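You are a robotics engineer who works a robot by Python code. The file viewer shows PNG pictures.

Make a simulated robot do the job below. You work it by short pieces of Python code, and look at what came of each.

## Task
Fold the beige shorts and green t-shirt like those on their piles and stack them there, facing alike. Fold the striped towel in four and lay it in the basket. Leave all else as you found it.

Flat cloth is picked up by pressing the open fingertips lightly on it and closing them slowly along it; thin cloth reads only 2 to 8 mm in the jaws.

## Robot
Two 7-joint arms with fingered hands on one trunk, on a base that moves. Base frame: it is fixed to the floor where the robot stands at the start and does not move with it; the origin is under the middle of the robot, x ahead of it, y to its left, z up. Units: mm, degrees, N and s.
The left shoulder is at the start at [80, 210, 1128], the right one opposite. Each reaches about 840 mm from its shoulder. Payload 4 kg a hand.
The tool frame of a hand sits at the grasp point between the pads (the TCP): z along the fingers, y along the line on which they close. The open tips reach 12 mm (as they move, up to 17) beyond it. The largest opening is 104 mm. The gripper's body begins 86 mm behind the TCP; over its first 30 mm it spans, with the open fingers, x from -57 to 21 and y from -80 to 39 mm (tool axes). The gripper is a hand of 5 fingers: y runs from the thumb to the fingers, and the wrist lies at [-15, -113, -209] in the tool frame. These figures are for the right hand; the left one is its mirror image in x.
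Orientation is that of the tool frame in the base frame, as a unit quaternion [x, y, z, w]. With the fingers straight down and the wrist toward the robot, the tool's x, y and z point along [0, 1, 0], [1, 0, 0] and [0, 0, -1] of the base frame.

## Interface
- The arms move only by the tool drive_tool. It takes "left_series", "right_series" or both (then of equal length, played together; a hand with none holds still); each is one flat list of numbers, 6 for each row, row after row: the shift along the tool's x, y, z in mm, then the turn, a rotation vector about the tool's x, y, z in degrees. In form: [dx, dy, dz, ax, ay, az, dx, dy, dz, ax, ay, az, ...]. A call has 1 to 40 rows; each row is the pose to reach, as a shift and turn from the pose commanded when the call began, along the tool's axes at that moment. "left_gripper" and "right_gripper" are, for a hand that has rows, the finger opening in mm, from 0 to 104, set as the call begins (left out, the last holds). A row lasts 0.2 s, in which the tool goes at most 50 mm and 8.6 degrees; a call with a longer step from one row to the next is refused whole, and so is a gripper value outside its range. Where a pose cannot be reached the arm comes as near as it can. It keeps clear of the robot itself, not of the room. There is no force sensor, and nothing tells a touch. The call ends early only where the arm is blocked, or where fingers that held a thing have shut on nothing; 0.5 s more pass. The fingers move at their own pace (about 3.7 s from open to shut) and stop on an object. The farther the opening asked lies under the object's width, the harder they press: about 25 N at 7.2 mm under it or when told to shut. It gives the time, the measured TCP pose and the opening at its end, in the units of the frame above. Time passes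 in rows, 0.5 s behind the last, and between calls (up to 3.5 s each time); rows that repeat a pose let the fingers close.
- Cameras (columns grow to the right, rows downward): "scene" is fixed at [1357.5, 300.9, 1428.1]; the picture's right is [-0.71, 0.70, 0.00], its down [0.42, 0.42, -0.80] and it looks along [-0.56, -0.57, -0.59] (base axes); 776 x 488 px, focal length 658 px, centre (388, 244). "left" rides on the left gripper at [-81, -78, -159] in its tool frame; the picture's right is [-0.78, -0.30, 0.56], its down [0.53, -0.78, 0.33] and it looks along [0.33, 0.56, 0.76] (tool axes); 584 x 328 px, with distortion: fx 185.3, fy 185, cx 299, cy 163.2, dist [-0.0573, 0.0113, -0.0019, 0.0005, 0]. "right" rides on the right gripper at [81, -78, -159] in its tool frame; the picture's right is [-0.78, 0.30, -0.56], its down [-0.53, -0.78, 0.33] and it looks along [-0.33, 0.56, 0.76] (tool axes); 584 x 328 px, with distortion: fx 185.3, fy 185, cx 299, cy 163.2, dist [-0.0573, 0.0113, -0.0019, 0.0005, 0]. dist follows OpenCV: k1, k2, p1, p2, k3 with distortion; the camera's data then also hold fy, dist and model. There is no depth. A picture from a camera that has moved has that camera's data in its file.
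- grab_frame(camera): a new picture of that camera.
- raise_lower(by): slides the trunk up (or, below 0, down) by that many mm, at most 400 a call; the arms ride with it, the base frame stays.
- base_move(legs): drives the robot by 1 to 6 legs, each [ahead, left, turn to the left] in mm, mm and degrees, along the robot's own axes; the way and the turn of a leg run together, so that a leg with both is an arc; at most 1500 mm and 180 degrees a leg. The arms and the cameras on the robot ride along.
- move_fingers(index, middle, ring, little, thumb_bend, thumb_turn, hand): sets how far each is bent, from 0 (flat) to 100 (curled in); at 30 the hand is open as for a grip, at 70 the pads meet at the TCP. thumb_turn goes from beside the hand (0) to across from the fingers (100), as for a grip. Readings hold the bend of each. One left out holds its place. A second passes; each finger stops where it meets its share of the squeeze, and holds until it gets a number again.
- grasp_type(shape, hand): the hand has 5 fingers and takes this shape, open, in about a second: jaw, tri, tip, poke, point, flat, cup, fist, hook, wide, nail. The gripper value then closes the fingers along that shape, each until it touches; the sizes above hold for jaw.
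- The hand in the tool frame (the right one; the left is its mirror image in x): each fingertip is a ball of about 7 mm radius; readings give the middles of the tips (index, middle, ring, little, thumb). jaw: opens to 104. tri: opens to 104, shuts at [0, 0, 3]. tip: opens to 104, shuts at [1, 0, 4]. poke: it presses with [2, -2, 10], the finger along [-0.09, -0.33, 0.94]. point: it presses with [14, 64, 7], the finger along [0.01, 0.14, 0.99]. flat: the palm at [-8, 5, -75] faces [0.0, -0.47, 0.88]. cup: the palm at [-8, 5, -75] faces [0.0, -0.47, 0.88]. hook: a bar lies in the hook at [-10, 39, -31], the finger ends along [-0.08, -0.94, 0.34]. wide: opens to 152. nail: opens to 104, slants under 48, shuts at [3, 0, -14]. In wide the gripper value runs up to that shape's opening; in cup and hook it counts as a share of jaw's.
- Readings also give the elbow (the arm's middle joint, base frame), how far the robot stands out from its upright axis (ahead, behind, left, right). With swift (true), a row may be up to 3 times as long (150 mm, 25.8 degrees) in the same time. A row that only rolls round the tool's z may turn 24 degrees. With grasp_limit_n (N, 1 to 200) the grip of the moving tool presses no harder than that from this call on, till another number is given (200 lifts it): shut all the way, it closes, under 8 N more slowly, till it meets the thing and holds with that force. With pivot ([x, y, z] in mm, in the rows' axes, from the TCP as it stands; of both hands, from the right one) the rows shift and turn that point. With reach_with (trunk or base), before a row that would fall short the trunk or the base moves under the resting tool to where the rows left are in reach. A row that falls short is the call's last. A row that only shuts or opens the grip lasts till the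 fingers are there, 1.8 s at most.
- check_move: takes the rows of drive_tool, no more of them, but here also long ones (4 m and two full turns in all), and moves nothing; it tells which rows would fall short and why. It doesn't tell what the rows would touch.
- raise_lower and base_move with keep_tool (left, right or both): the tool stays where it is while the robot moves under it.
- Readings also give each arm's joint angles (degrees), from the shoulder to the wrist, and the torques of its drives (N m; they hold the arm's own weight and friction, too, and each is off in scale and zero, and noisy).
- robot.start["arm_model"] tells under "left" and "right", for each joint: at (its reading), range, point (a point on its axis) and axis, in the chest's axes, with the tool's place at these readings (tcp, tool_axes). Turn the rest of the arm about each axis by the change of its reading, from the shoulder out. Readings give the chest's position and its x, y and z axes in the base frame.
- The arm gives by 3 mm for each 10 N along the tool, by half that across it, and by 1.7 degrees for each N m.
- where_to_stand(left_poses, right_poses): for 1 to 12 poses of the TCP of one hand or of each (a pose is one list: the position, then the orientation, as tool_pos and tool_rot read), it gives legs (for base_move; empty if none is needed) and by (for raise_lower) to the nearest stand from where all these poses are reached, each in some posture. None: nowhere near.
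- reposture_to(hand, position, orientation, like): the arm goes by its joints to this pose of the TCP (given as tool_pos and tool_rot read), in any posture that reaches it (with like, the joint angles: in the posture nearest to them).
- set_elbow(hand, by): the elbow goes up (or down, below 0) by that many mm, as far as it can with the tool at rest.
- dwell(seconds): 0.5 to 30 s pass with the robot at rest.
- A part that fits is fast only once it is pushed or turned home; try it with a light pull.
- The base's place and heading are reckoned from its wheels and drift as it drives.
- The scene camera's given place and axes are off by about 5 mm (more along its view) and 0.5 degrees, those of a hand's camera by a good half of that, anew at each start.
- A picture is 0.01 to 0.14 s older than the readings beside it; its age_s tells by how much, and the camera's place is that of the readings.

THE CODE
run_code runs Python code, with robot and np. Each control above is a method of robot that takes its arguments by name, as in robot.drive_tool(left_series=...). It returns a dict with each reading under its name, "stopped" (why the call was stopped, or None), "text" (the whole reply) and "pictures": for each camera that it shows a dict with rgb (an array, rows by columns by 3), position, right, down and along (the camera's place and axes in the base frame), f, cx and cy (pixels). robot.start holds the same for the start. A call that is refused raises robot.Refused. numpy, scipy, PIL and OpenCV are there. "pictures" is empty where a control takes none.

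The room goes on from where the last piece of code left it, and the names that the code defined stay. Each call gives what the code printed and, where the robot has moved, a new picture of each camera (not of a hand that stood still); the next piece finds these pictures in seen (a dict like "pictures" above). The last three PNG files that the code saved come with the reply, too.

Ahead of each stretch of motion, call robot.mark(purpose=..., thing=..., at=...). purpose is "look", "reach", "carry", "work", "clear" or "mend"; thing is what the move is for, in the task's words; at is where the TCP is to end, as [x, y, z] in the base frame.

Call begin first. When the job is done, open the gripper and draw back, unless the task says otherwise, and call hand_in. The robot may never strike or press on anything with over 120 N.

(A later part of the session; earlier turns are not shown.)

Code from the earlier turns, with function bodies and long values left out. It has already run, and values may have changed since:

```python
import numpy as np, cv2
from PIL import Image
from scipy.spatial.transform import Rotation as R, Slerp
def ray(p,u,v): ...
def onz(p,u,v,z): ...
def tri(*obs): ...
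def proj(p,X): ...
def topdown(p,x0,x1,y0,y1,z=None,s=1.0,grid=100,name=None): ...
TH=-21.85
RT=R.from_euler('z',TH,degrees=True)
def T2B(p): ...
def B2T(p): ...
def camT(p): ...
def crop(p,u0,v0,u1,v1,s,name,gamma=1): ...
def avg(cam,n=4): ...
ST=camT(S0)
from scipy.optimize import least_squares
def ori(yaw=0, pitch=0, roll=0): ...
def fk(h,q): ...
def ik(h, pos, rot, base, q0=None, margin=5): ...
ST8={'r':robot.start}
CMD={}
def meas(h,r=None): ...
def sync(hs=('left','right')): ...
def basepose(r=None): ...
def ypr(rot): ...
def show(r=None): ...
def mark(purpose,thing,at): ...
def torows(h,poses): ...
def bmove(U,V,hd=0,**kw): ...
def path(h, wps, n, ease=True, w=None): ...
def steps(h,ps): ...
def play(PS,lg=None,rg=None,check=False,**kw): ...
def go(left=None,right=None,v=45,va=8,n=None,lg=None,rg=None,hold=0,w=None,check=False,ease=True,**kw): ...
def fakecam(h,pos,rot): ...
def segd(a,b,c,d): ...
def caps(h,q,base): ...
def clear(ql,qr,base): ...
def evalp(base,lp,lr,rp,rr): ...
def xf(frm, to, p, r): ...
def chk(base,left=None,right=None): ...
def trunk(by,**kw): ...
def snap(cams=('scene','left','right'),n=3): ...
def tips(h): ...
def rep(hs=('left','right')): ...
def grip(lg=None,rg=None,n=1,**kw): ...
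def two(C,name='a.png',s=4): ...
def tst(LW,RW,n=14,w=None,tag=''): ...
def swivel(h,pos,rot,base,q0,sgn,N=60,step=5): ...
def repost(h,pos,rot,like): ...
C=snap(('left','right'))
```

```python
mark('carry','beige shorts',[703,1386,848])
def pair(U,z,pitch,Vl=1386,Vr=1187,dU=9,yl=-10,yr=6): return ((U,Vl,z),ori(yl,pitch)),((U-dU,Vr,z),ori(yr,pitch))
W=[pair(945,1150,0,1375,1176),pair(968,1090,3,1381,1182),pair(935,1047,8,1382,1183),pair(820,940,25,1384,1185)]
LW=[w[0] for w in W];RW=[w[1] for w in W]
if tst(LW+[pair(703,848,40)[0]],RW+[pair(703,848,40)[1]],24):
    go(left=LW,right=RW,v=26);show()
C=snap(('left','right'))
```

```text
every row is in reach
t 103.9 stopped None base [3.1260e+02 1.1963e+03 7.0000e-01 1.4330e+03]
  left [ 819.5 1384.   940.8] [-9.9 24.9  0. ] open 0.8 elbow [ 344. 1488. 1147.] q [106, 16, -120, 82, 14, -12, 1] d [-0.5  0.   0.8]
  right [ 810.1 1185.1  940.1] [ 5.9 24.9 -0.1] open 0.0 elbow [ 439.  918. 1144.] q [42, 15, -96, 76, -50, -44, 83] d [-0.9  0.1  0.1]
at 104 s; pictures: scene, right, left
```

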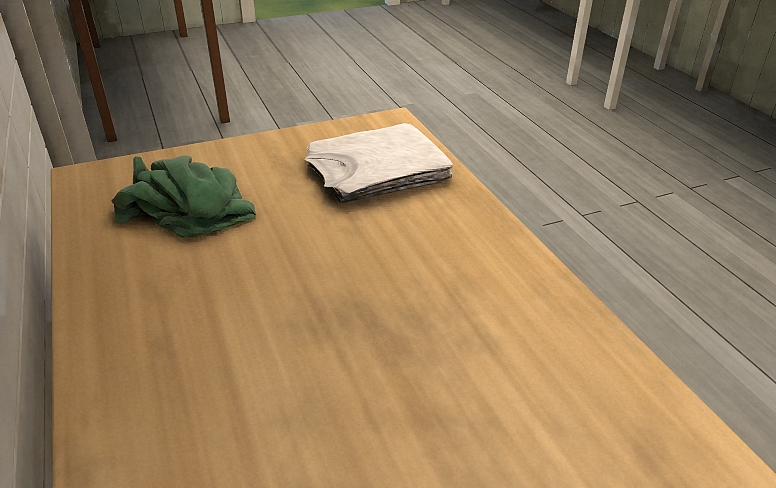

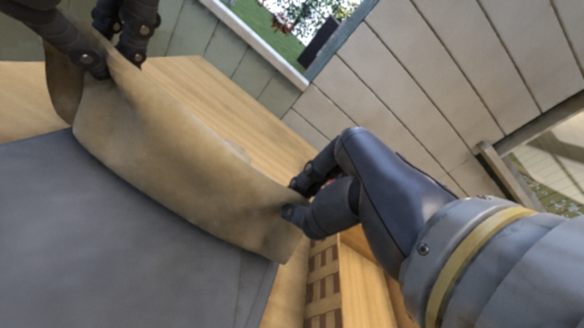

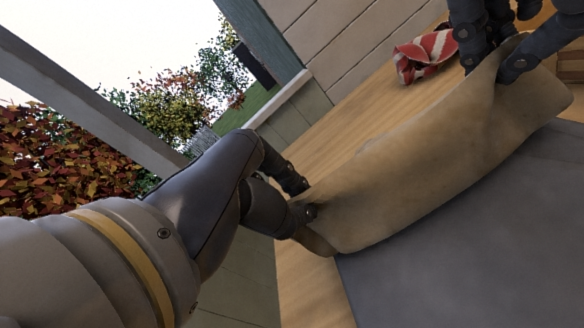

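```python
W=[pair(760,890,33,1384,1185),pair(703,848,40,1384,1185)]
go(left=[w[0] for w in W],right=[w[1] for w in W],v=22);show()
C=snap(('left','right'));two(C)
```

```text
!! left off by [35.3  0.7 25.1] None time_s: 106.6
left_tool_pos: [1200.6, 1010.4, 873.1]
left_tool_rot: [0.832, 0.462, 0.149, 0.269]
left_opening: 0.8
left_shape: jaw
left_bend: [70.0, 71.0, 72.0, 45.0, 61.0, 100.0]
left_fingertips: [[-5.5, 2.7, 4.2], [8.8, 2.4, 4.8], [26.8, 0.0, 0.1], [41.9, 41.0, -11.8], [-1.1, -16.8, 1.9]]
left_joi
!! right off by [21.3  1.2 15.8] None time_s: 106.6
left_tool_pos: [1200.6, 1010.4, 873.1]
left_tool_rot: [0.832, 0.462, 0.149, 0.269]
left_opening: 0.8
left_shape: jaw
left_bend: [70.0, 71.0, 72.0, 45.0, 61.0, 100.0]
left_fingertips: [[-5.5, 2.7, 4.2], [8.8, 2.4, 4.8], [26.8, 0.0, 0.1], [41.9, 41.0, -11.8], [-1.1, -16.8, 1.9]]
left_joi
t 106.6 stopped None base [3.1260e+02 1.1963e+03 7.0000e-01 1.4330e+03]
  left [ 738.3 1384.7  873.1] [-10.1  35.8  -0. ] open 0.8 elbow [ 346. 1562. 1180.] q [100, 30, -147, 67, -117, -34, 152] d [0. 0. 0.]
  right [ 715.3 1186.2  863.8] [ 5.8 37.7  0.1] open 0.0 elbow [ 426.  920. 1142.] q [52, 11, -129, 56, -82, -62, 129] d [0. 0. 0.]
at 107 s; pictures: scene, right, left, a.png
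```

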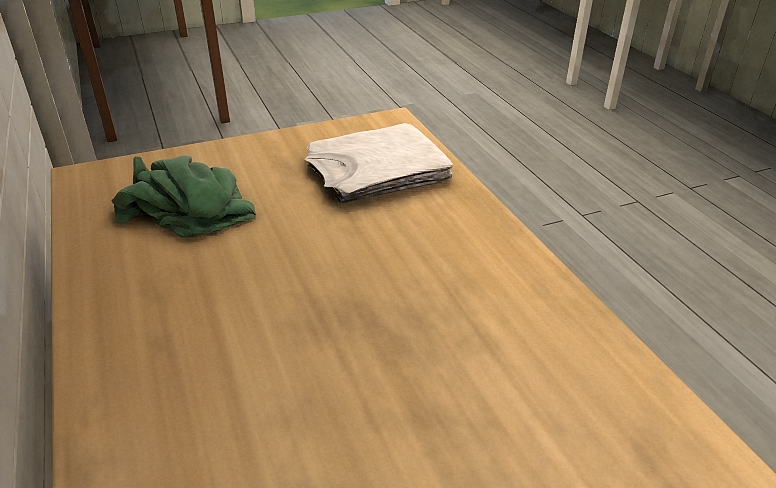

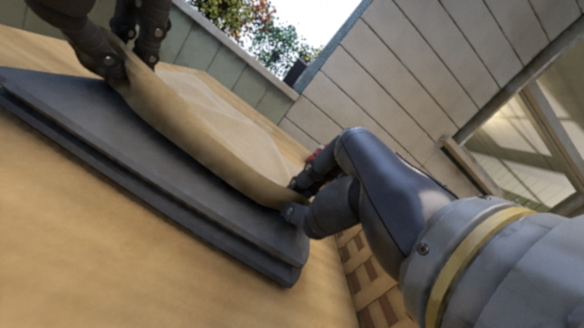

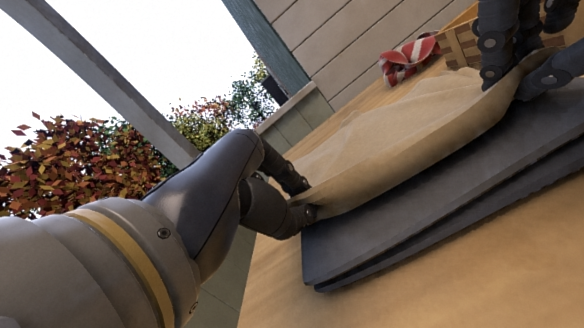

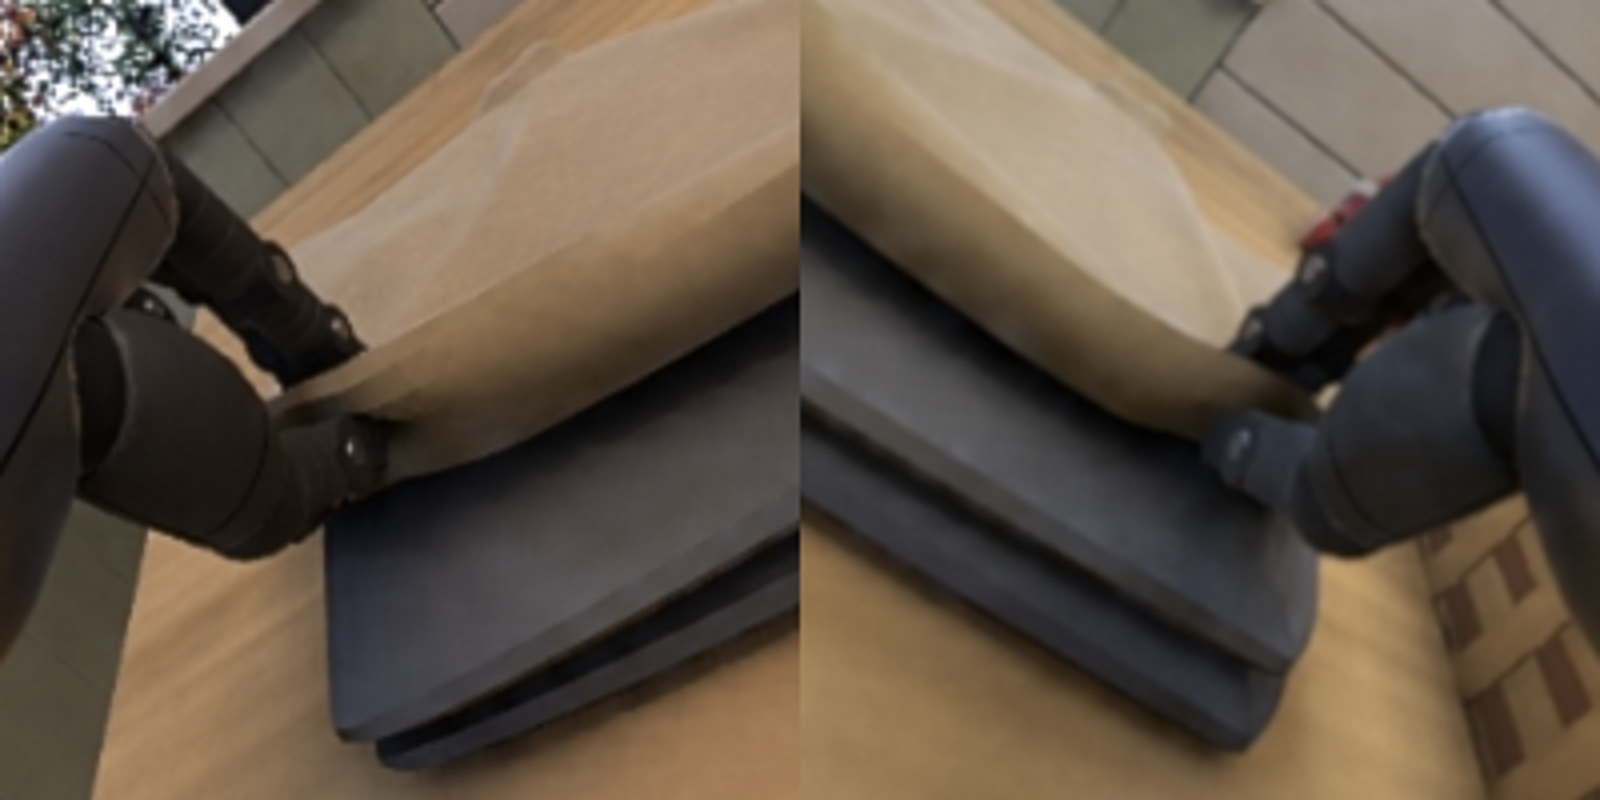

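```python
print(ST8['r']['text'][-500:])
print(tri((C['left'],220+335/4,100+735/4),(C['right'],0,72)))
print([onz(C['left'],220+335/4,100+735/4,z).round() for z in(815,820,825)],[onz(C['right'],180+(1290-800)/4,100+665/4,z).round() for z in(815,820,825)])
keep=dict(CMD)
r=trunk(-170,keep_tool='both');show()
W=[pair(703,850,38,1384,1185)]
tst([w[0] for w in W],[w[1] for w in W],4)
```

```text
-61.7, 128.7]
right_joint torques: [1.03, 1.18, 0.24, 5.1, -0.68, -0.94, -0.25]
right_elbow: [738.0, 695.0, 1142.0]
left joints allow a turn about the tool's z of: [90.0, 0.0]
right joints allow a turn about the tool's z of: [130.0, -120.0]
trunk travel left (down, up): [-808.0, 32.0]
robot x, y, heading: [735.4, 994.0, -21.2]
stands out: [470.0, 270.0, 440.0, 350.0]
chest position: [734.3, 993.5, 1433.0]
chest axes: [[0.9328, -0.3604, -0.0013], [0.3604, 0.9328, -0.0008], [0.0015, 0.0002, 1.0]]
(array([ 688.56496632, 1423.23460275,  826.5084506 ]), [2.048341311754444, 2.048341311754418])
[array([ 696., 1431.,  815.]), array([ 692., 1428.,  820.]), array([ 687., 1424.,  825.])] [array([ 688., 1141.,  815.]), array([ 683., 1145.,  820.]), array([ 677., 1149.,  825.])]
t 108.1 stopped None base [3.1260e+02 1.1963e+03 7.0000e-01 1.4286e+03]
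  left [ 739.  1384.7  873.5] [-10.1  35.7   0. ] open 0.8 elbow [ 346. 1566. 1178.] q [100, 30, -147, 68, -115, -34, 150] d [0. 0. 0.]
  right [ 714.9 1185.7  863.4] [ 5.6 37.6  0.2] open 0.0 elbow [ 429.  916. 1138.] q [52, 12, -131, 57, -81, -62, 128] d [0. 0. 0.]
 left hand would fall short: row 1, 2, 3, 4 (row 1: joint 3 at its end (1 is at the shoulder); short by 8.0 mm and 0.0 degrees; another posture of the arm reaches the last
at 108 s; pictures: scene
```

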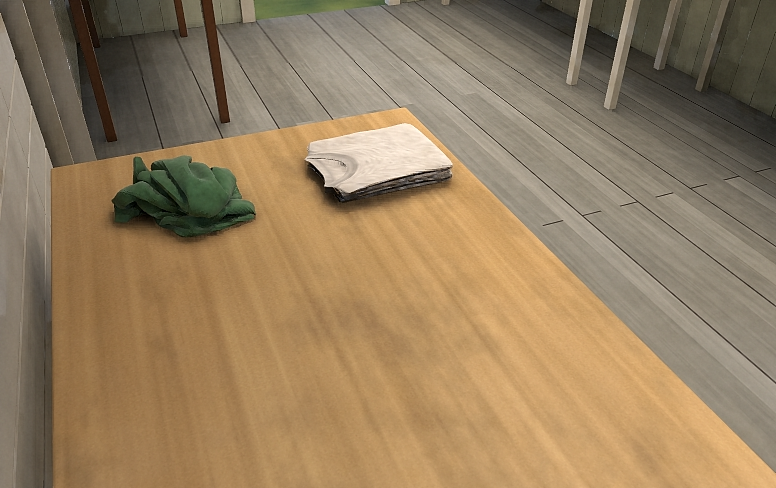

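```python
go(right=[((726,1186,873),ori(6,36))],n=1)
b=basepose();bmove(b[0]-31,b[1],b[2]);trunk(-18);show()
C=snap(('left','right'));two(C)
```

```text
t 111.5 stopped None base [2.8070e+02 1.1926e+03 9.0000e-01 1.4107e+03]
  left [ 706.4 1384.7  857.8] [-10.   35.9  -0.1] open 0.8 elbow [ 315. 1567. 1161.] q [100, 30, -147, 69, -115, -34, 150] d [0. 0. 0.]
  right [ 694.3 1186.8  858.5] [ 6.4 35.9 -0.1] open 0.0 elbow [ 402.  908. 1123.] q [53, 14, -130, 62, -77, -59, 122] d [0. 0. 0.]
at 112 s; pictures: scene, right, left, a.png
```

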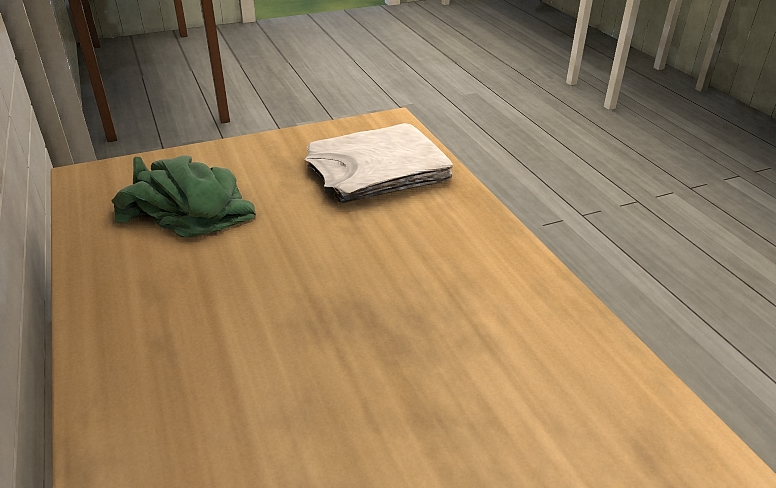

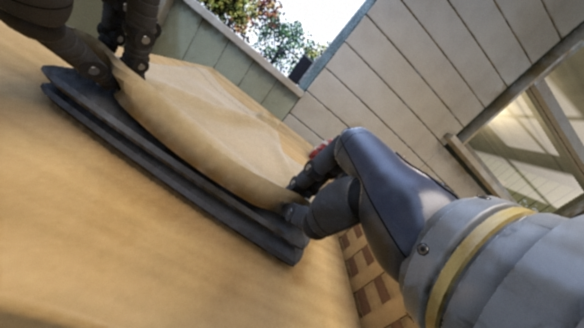

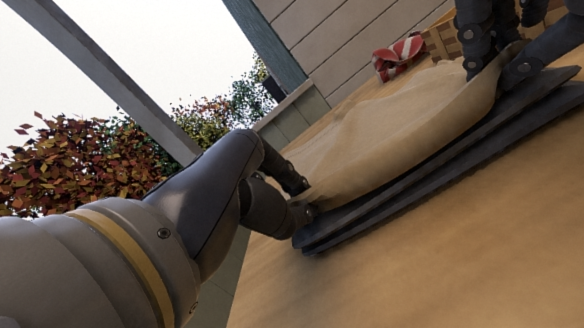

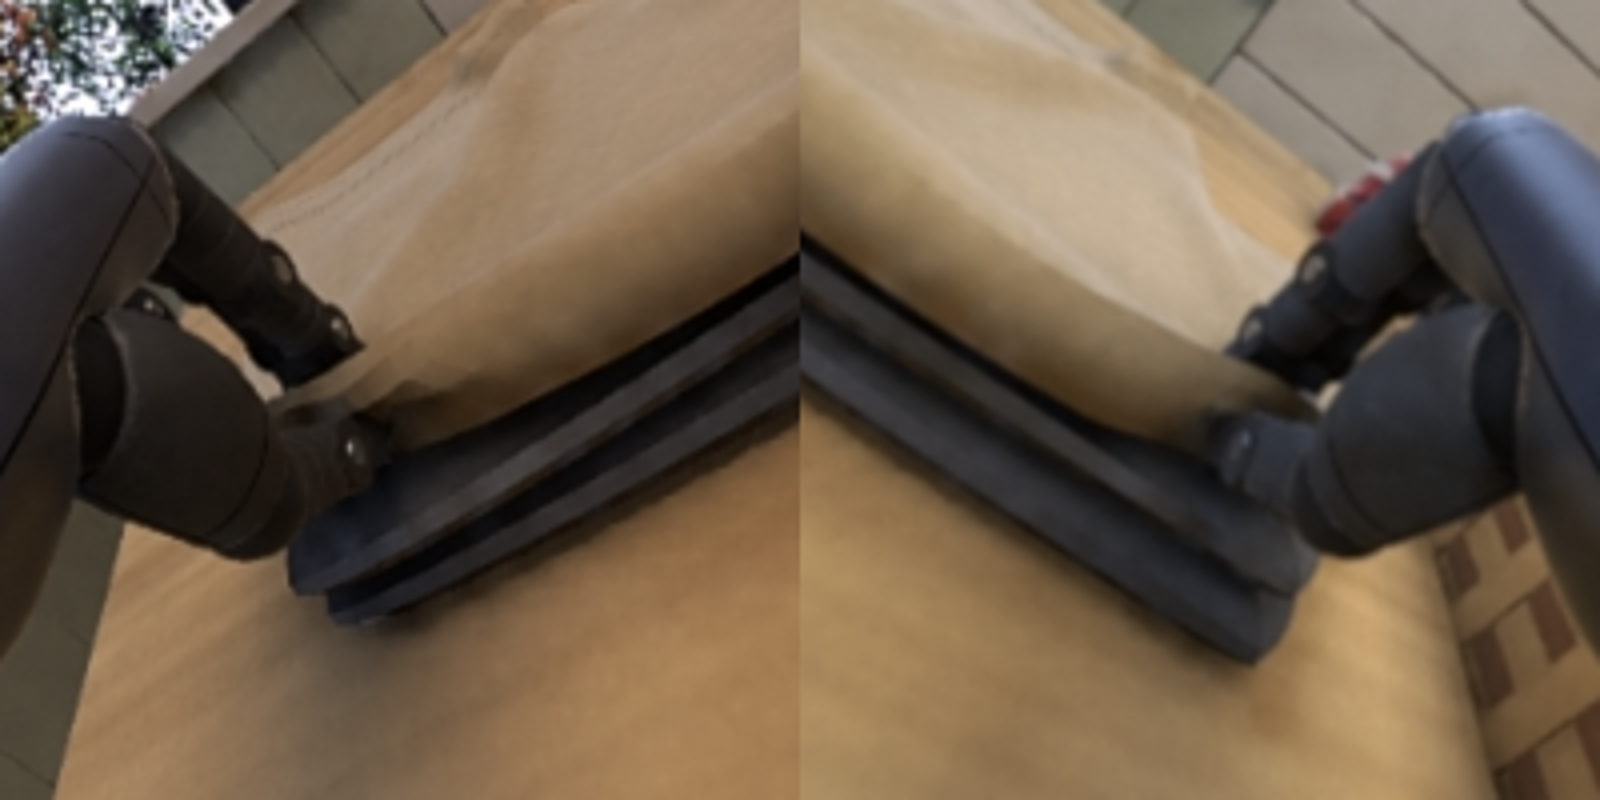

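```python
mark('clear','beige shorts',[700,1400,1000])
grip(34,34,n=1)
b=basepose();bmove(b[0]-50,b[1],b[2])
C=snap(('left','right'));two(C)
show()
LW=[((670,1390,920),ori(-8,28)),((780,1420,1030),ori(0,0))];RW=[((660,1180,920),ori(5,28)),((760,1130,1030),ori(0,0))]
tst(LW,RW,14)
```

```text
t 114.4 stopped None base [2.3380e+02 1.1908e+03 8.0000e-01 1.4107e+03]
  left [ 656.2 1384.9  856.1] [-10.1  35.9   0.1] open 35.0 elbow [ 266. 1565. 1160.] q [100, 30, -147, 68, -115, -34, 151] d [0. 0. 0.]
  right [ 643.5 1185.8  856.2] [ 6.4 35.7 -0.1] open 35.3 elbow [ 351.  908. 1123.] q [53, 14, -130, 62, -78, -59, 123] d [0. 0. 0.]
 every row is in reach
at 115 s; pictures: scene, right, left, a.png
```

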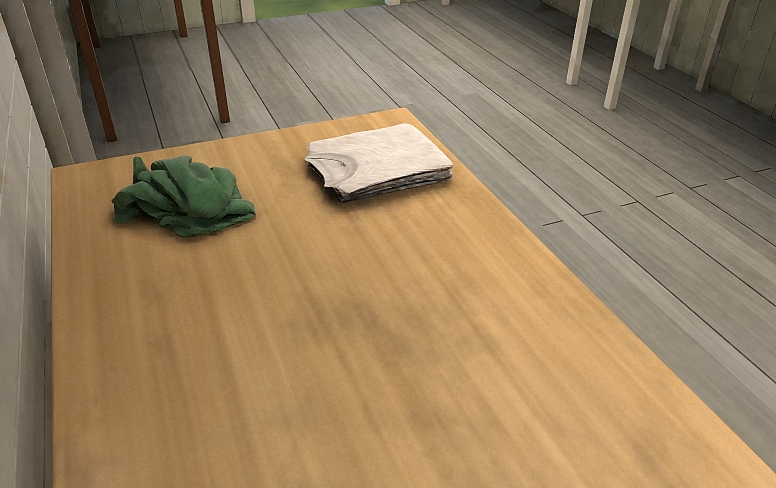

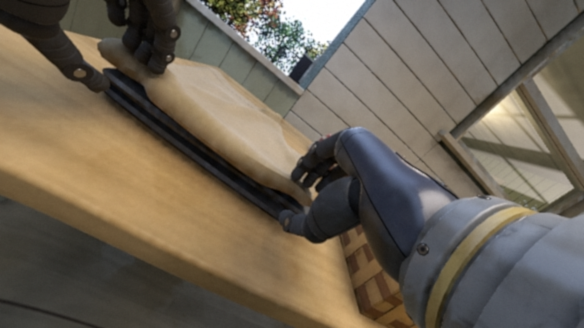

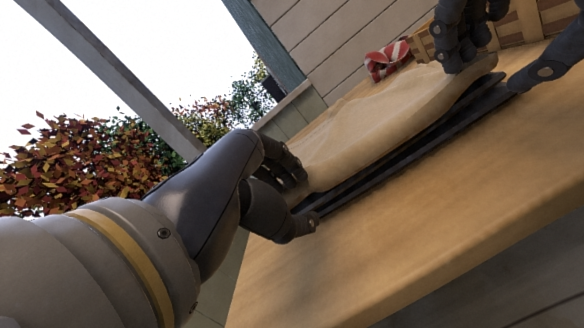

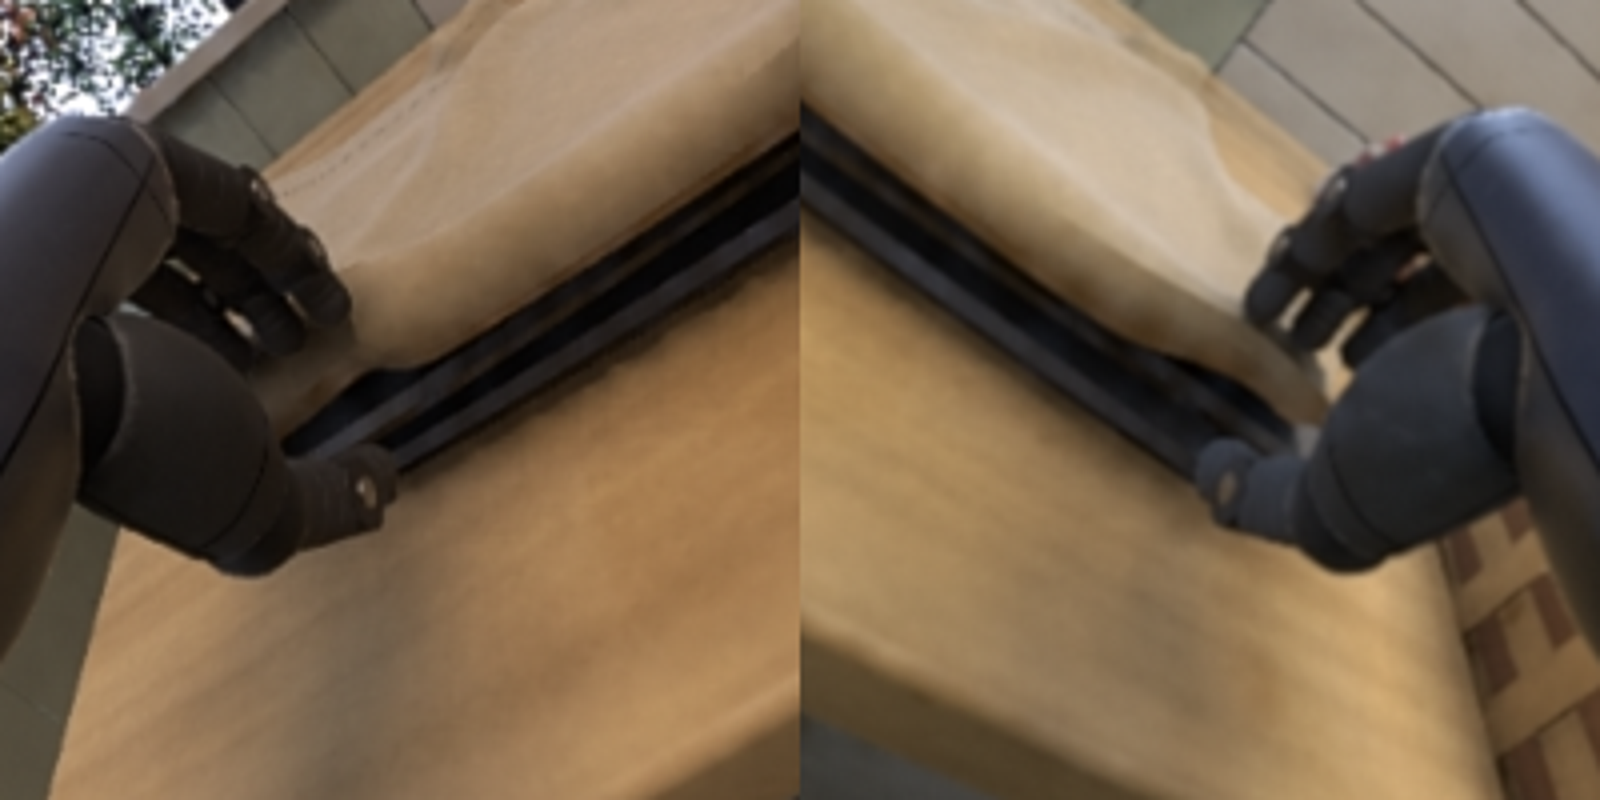

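```python
LW=[((650,1390,930),ori(-8,30)),((720,1410,1060),ori(0,10)),((770,1430,1170),ori(5,0))];RW=[((640,1180,930),ori(5,30)),((710,1150,1060),ori(0,10)),((770,1120,1170),ori(-5,0))]
if tst(LW,RW,14):
    go(left=LW,right=RW,v=45,lg=60,rg=60);trunk(-180);show()
    C=snap(('left','right'),4)
    topdown(C['left'],600,1050,1030,1500,z=835,s=2,name='a.png',grid=50)
    topdown(C['right'],600,1050,1030,1500,z=835,s=2,name='b.png',grid=50)
```

```text
left hand would fall short: row 1, 2, 3, 4 (row 1: joint 3 at its end (1 is at the shoulder); short by 16.0 mm and 1.0 degrees; another posture of the arm reaches the las
at 115 s; pictures: scene
```

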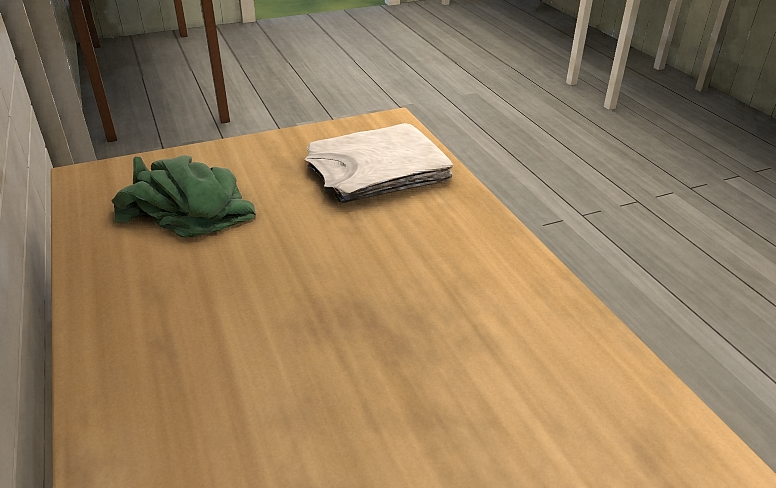

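```python
LW=[((670,1390,920),ori(-8,28)),((740,1410,1040),ori(0,5)),((780,1430,1170),ori(5,0))];RW=[((655,1180,920),ori(5,28)),((730,1150,1040),ori(0,5)),((770,1120,1170),ori(-5,0))]
if tst(LW,RW,14):
    go(left=LW,right=RW,v=45,lg=60,rg=60);trunk(-180);show()
    C=snap(('left','right'),4)
    topdown(C['left'],600,1050,1030,1500,z=835,s=2,name='a.png',grid=50)
    topdown(C['right'],600,1050,1030,1500,z=835,s=2,name='b.png',grid=50)
```

```text
every row is in reach
t 121.2 stopped None base [2.3400e+02 1.1907e+03 8.0000e-01 1.2309e+03]
  left [ 782.3 1429.3  989.2] [ 4.9 -0.2 -0.1] open 58.8 elbow [ 466. 1659. 1218.] q [53, 87, -94, 98, 56, -64, 58] d [0. 0. 0.]
  right [ 771.2 1118.6  989.6] [-4.8  0.1 -0.1] open 59.9 elbow [ 523.  895. 1038.] q [20, 52, -57, 97, 18, -98, 49] d [0. 0. 0.]
at 121 s; pictures: scene, right, left, a.png, b.png
```

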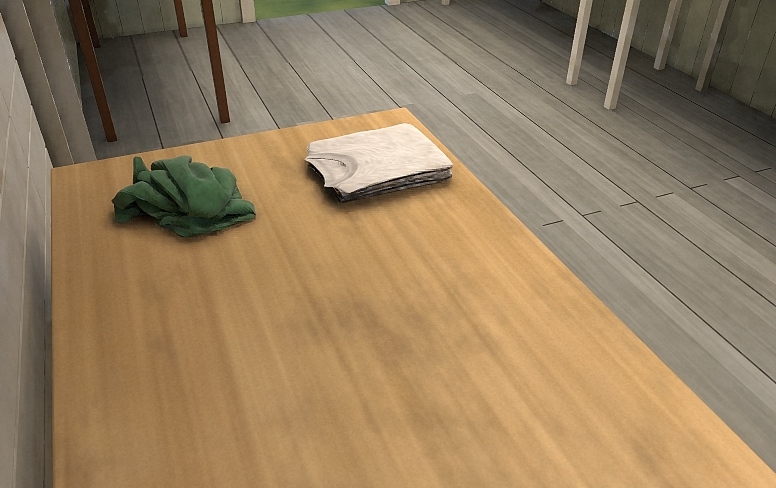

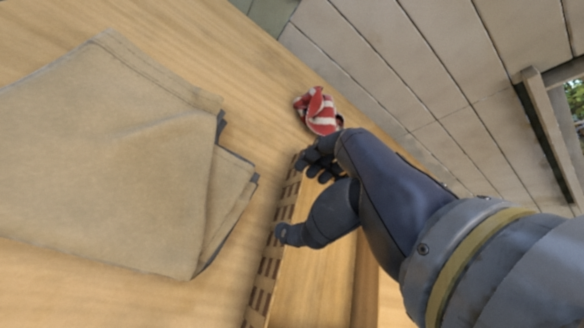

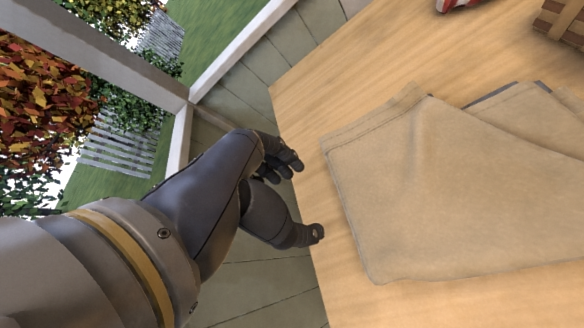

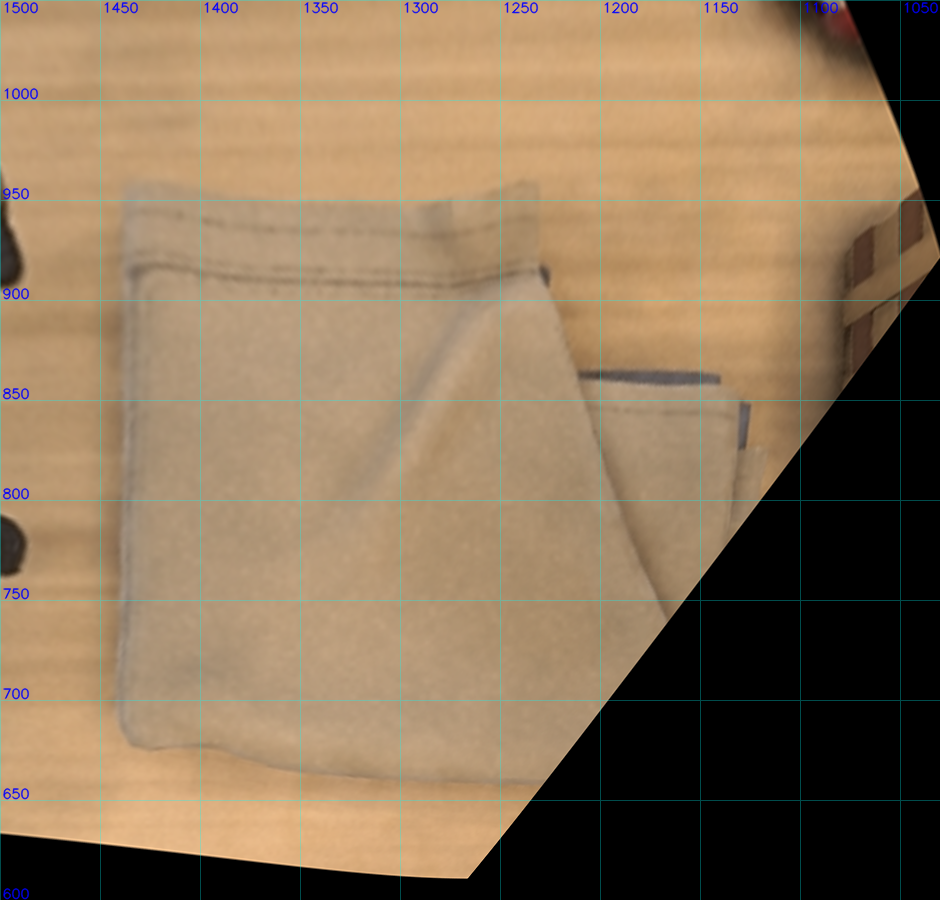

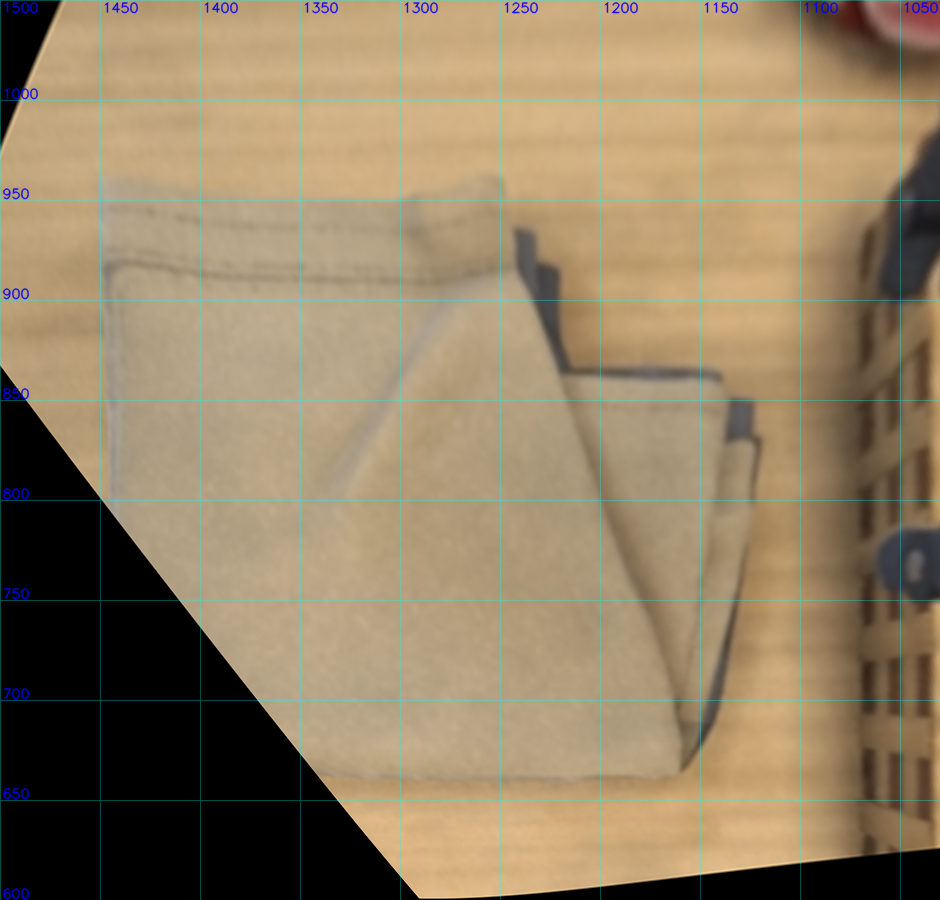

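```python
topdown(ST,550,1350,-500,200,z=830,s=1.5,name='a.png',grid=50)
mark('reach','green t-shirt',[1050,-250,950])
bmove(400,-20,0);show()
C=snap(n=4)
```

```text
t 127.5 stopped None base [ 3.8640e+02 -2.9200e+01  8.0000e-01  1.2309e+03]
  left [940.6 209.3 988.1] [ 4.6 -0.2 -0.1] open 58.8 elbow [ 625.  439. 1218.] q [53, 87, -94, 98, 56, -64, 58] d [0. 0. 0.]
  right [ 928.6 -101.2  988.2] [-5.   0.1 -0.1] open 59.9 elbow [ 680. -325. 1037.] q [20, 52, -57, 97, 18, -98, 50] d [0. 0. 0.]
at 128 s; pictures: scene, right, left, a.png
```

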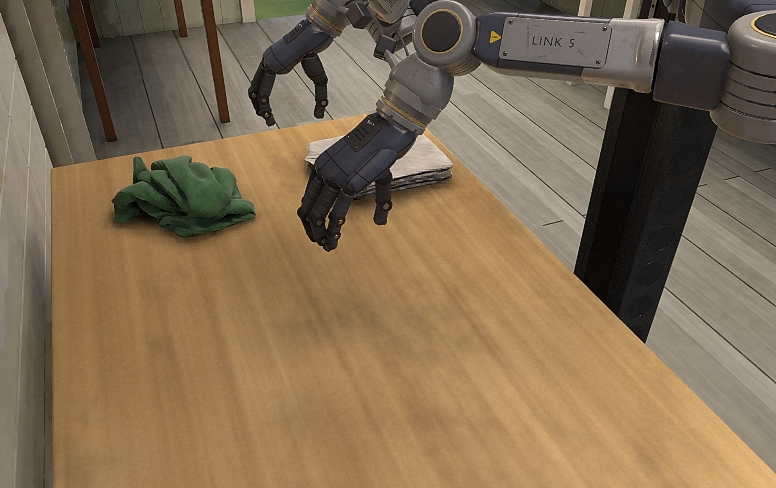

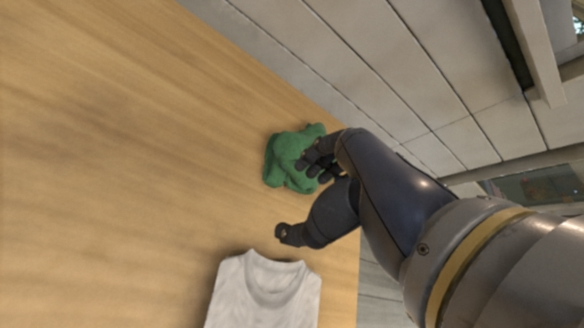

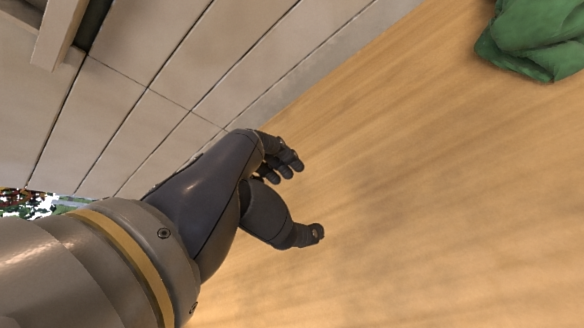

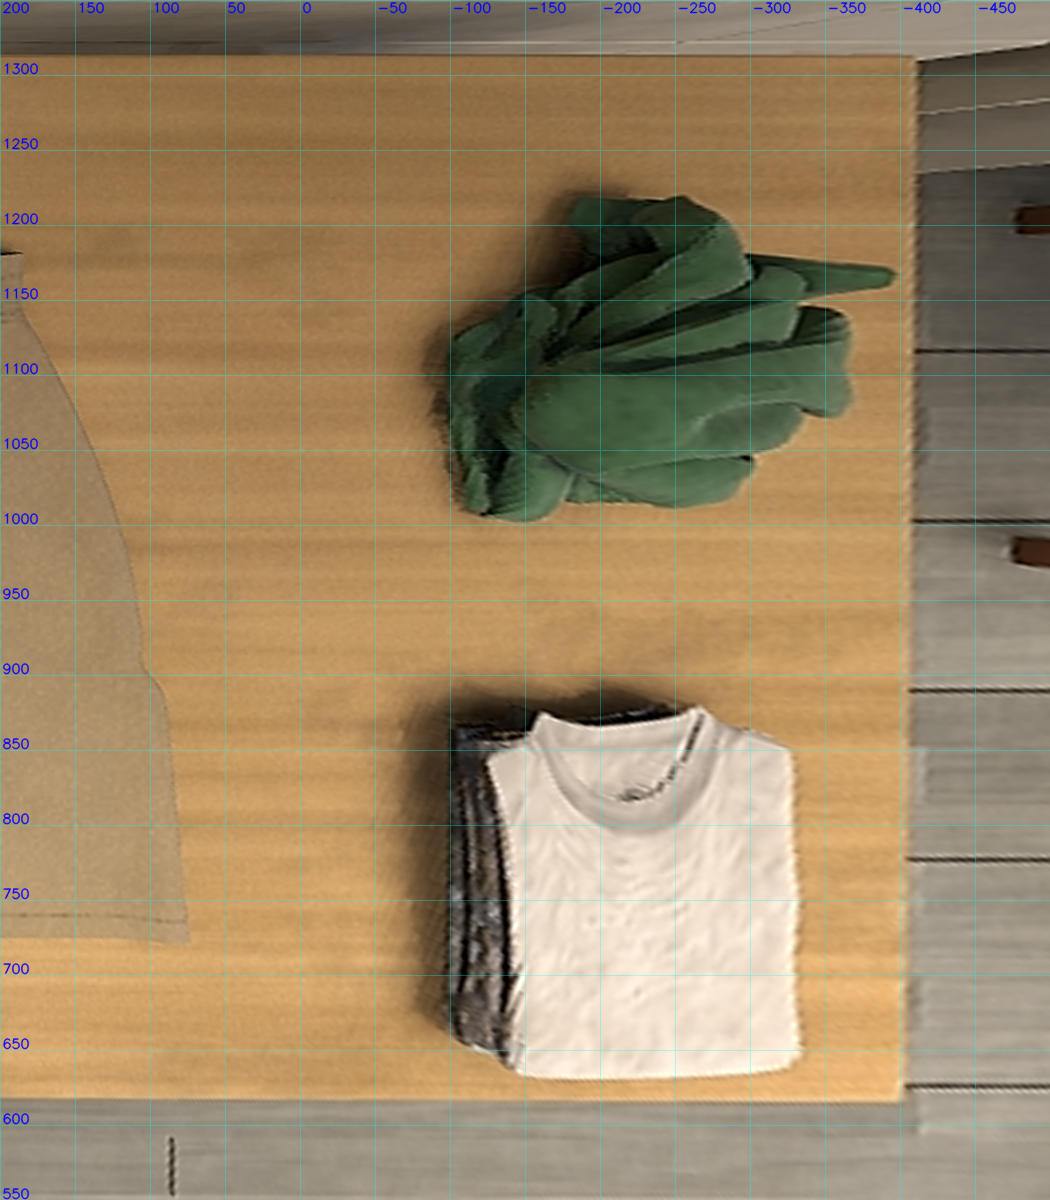

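```python
OFF=np.zeros(3)   # odometry minus scene frame
def sc(p):
    q=dict(p);q['position']=np.array(p['position'])+OFF;return q
def overlay(p,pts,box,s,name,gamma=1):
    u0,v0,u1,v1=box
    im=p['rgb'][v0:v1,u0:u1]
    if gamma!=1: im=(255*(im/255.)**gamma).astype(np.uint8)
    im=np.array(Image.fromarray(im).resize((int((u1-u0)*s),int((v1-v0)*s)),Image.BICUBIC))
    if len(pts):
        u,v=proj(p,np.array(pts,float))
        for a,b in zip(u,v): cv2.circle(im,(int((a+.5-u0)*s),int((b+.5-v0)*s)),4,(255,0,0),-1)
    Image.fromarray(im).save(name)
overlay(C['scene'],np.vstack([tips('left'),tips('right')]),(230,60,430,270),6,'a.png',.6)
crop(C['right'],190,100,350,328,6,'b.png',.8)
Rc=C['right']
for n,a,b_ in[('L collar',(290+275/8,105+655/8),(251,249)),('R collar',(290+115/8,105+435/8),(303,260)),('Lsh',(290+460/8,105+708/8),(220,262)),('Rsh',(290+160/8,105+300/8),(322,280))]:
    print(n,tri((ST,*a),(Rc,*b_)))
```

```text
L collar (array([ 882.42574171, -123.72357292,  850.63040727]), [2.8204423814906296, 2.820442381490505])
R collar (array([ 889.29163853, -219.23890414,  854.97481374]), [1.7110291477200652, 1.7110291477201365])
Lsh (array([854.62318713, -85.6839818 , 853.41512854]), [3.1035564222630962, 3.1035564222631207])
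Rsh (array([ 866.29216842, -260.13304809,  864.1390626 ]), [1.0422084947130446, 1.042208494712958])
at 128 s; pictures: a.png, b.png
```

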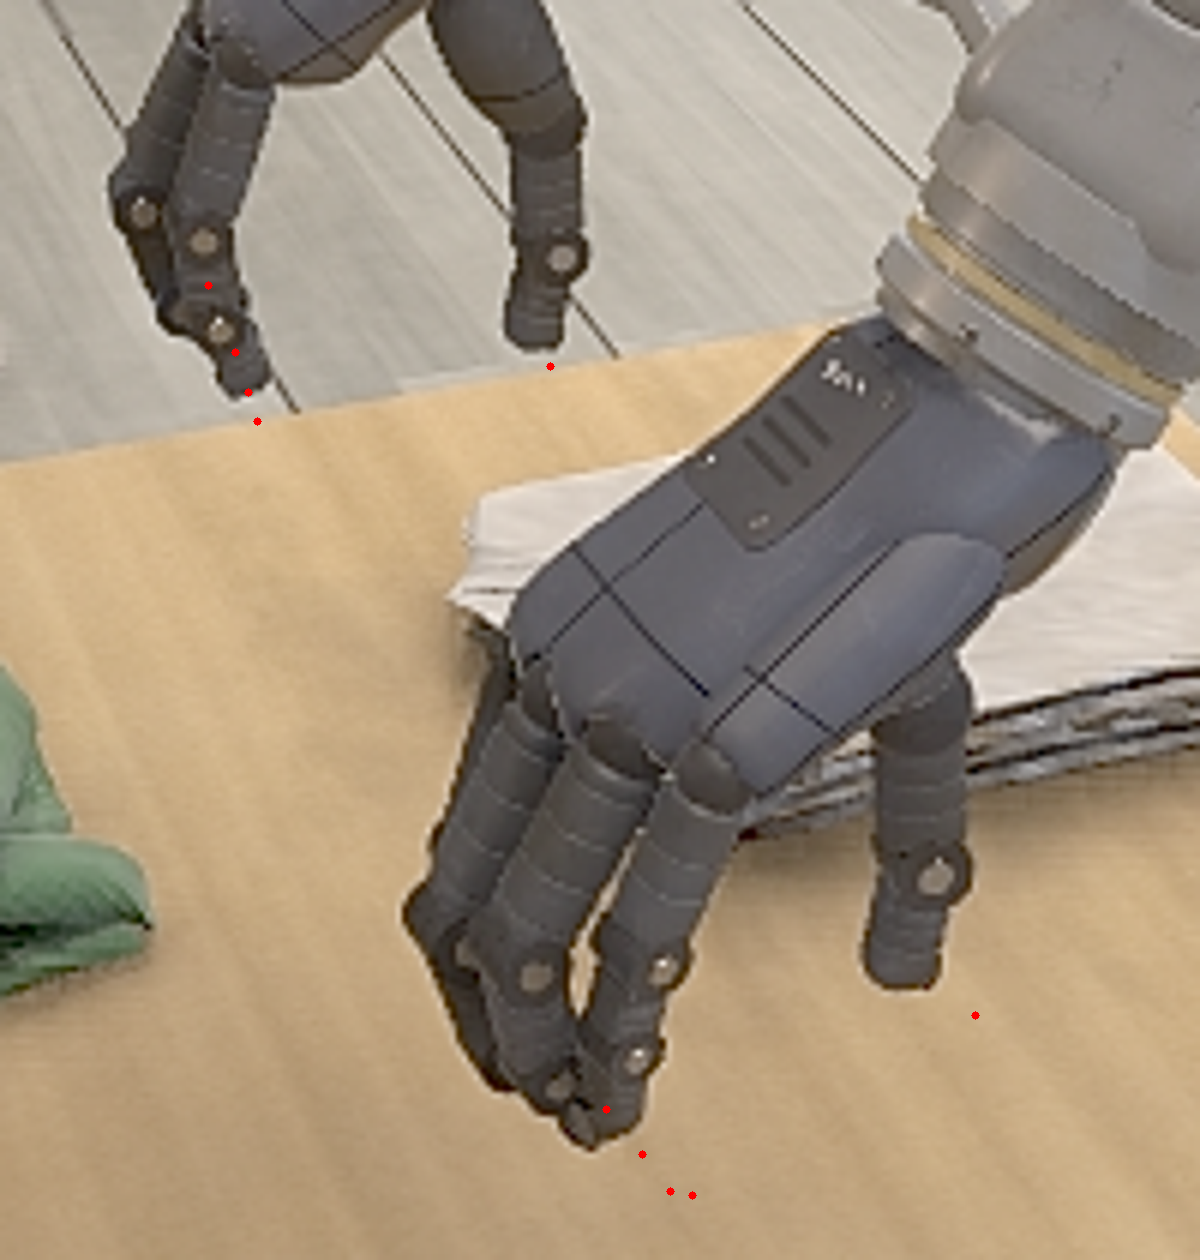

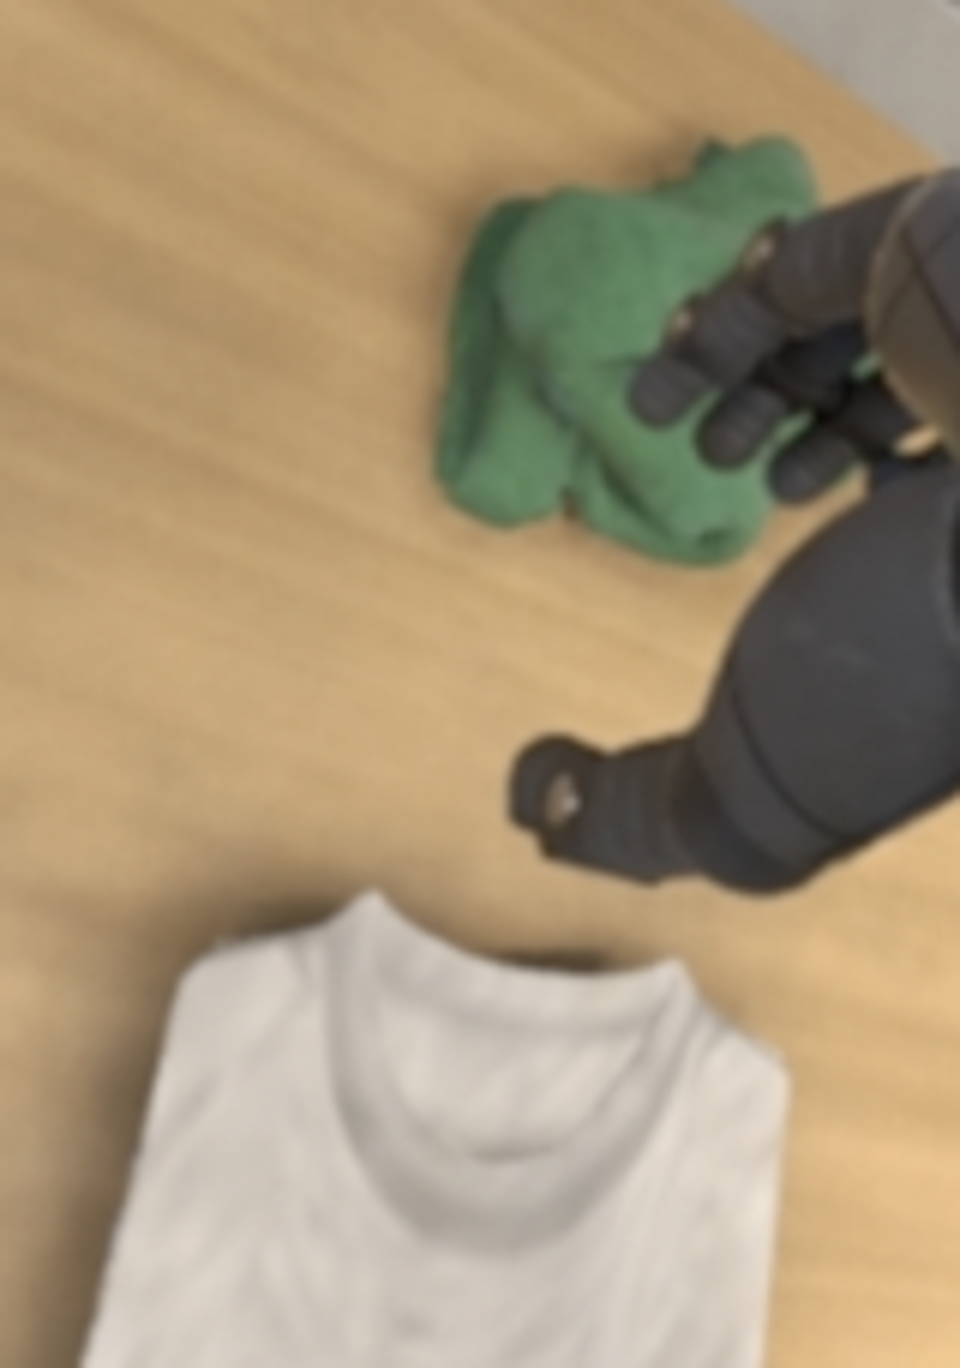

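```python
RT0=R.from_euler('z',TH,degrees=True);TT=np.zeros(3)
def T2B(p): return RT.apply(np.asarray(p,float))+TT
def B2T(p): return RT.inv().apply(np.asarray(p,float)-TT)
def camT(p):
    q=dict(p)
    if 'dist' in p:
        q['position']=B2T(p['position'])
        for k in('right','down','along'): q[k]=RT.inv().apply(p[k])
    else:
        for k in('position','right','down','along'): q[k]=RT0.inv().apply(p[k])
    return q
def corr(x,c,X):  # move table-frame points: turn x[2] about c, then shift
    return R.from_euler('z',x[2],degrees=True).apply(np.asarray(X,float)-c)+c+[x[0],x[1],0]
def applycorr(x,c):
    global RT,TT,TH
    M=R.from_euler('z',x[2],degrees=True);t=np.array(c,float)+[x[0],x[1],0]-M.apply(c)
    RT=RT*M.inv();TT=TT-RT.apply(t);TH=TH-x[2]
    for h in CMD: CMD[h]=(corr(x,c,CMD[h][0]),M*CMD[h][1])
def edge_pts(p,pxs): return np.array([onz(p,u,v,800) for u,v in pxs])
print('scene edges',[onz(ST,u,v,800).round() for u,v in[(404,107.5),(52,168),(775,472),(53,487)]])
print('R far',edge_pts(C['right'],[(178,0),(260,60),(340,118)]).round());print('R right',edge_pts(C['right'],[(359,240),(357,325)]).round());print('L far',edge_pts(C['left'],[(260,127),(340,62),(422,2)]).round())
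crop(C['right'],150,0,400,328,4,'a.png');crop(C['left'],230,0,584,160,4,'b.png')
c0=np.array([930,50,0.])
obs=[(tips('right')[4],(230+533/6-.5,60+325/6-.5)),(tips('right')[0],(230+243/6-.5,60+372/6-.5)),(tips('left')[4],(230+902/6-.5,60+957/6-.5))]
def f(x): return np.concatenate([np.array(proj(ST,corr(x,c0,X)))-uv for X,uv in obs])
s=least_squares(f,[0,0,0]);print(s.x,s.fun)
s=least_squares(lambda x:f([x[0],x[1],0]),[0,0]);print(s.x,s.fun)
```

```text
scene edges [array([ 592., -459.,  800.]), array([1319., -470.,  800.]), array([592., 550., 800.]), array([1321.,  267.,  800.])]
R far [[1327.  238.  800.]
 [1332.   14.  800.]
 [1346. -292.  800.]]
R right [[ 982. -421.  800.]
 [ 798. -436.  800.]]
L far [[1309.  394.  800.]
 [1327.   92.  800.]
 [1326. -128.  800.]]
[  0.98680949 -25.62016916  -1.63060614] [ 0.08317611  0.02757955  0.0702053   0.57341728 -0.11953137 -0.35212077]
[  0.41991587 -25.59257325] [-2.39786081  0.11951395 -2.13960202  1.26157039  3.55006258 -1.56264909]
at 128 s; pictures: a.png, b.png
```

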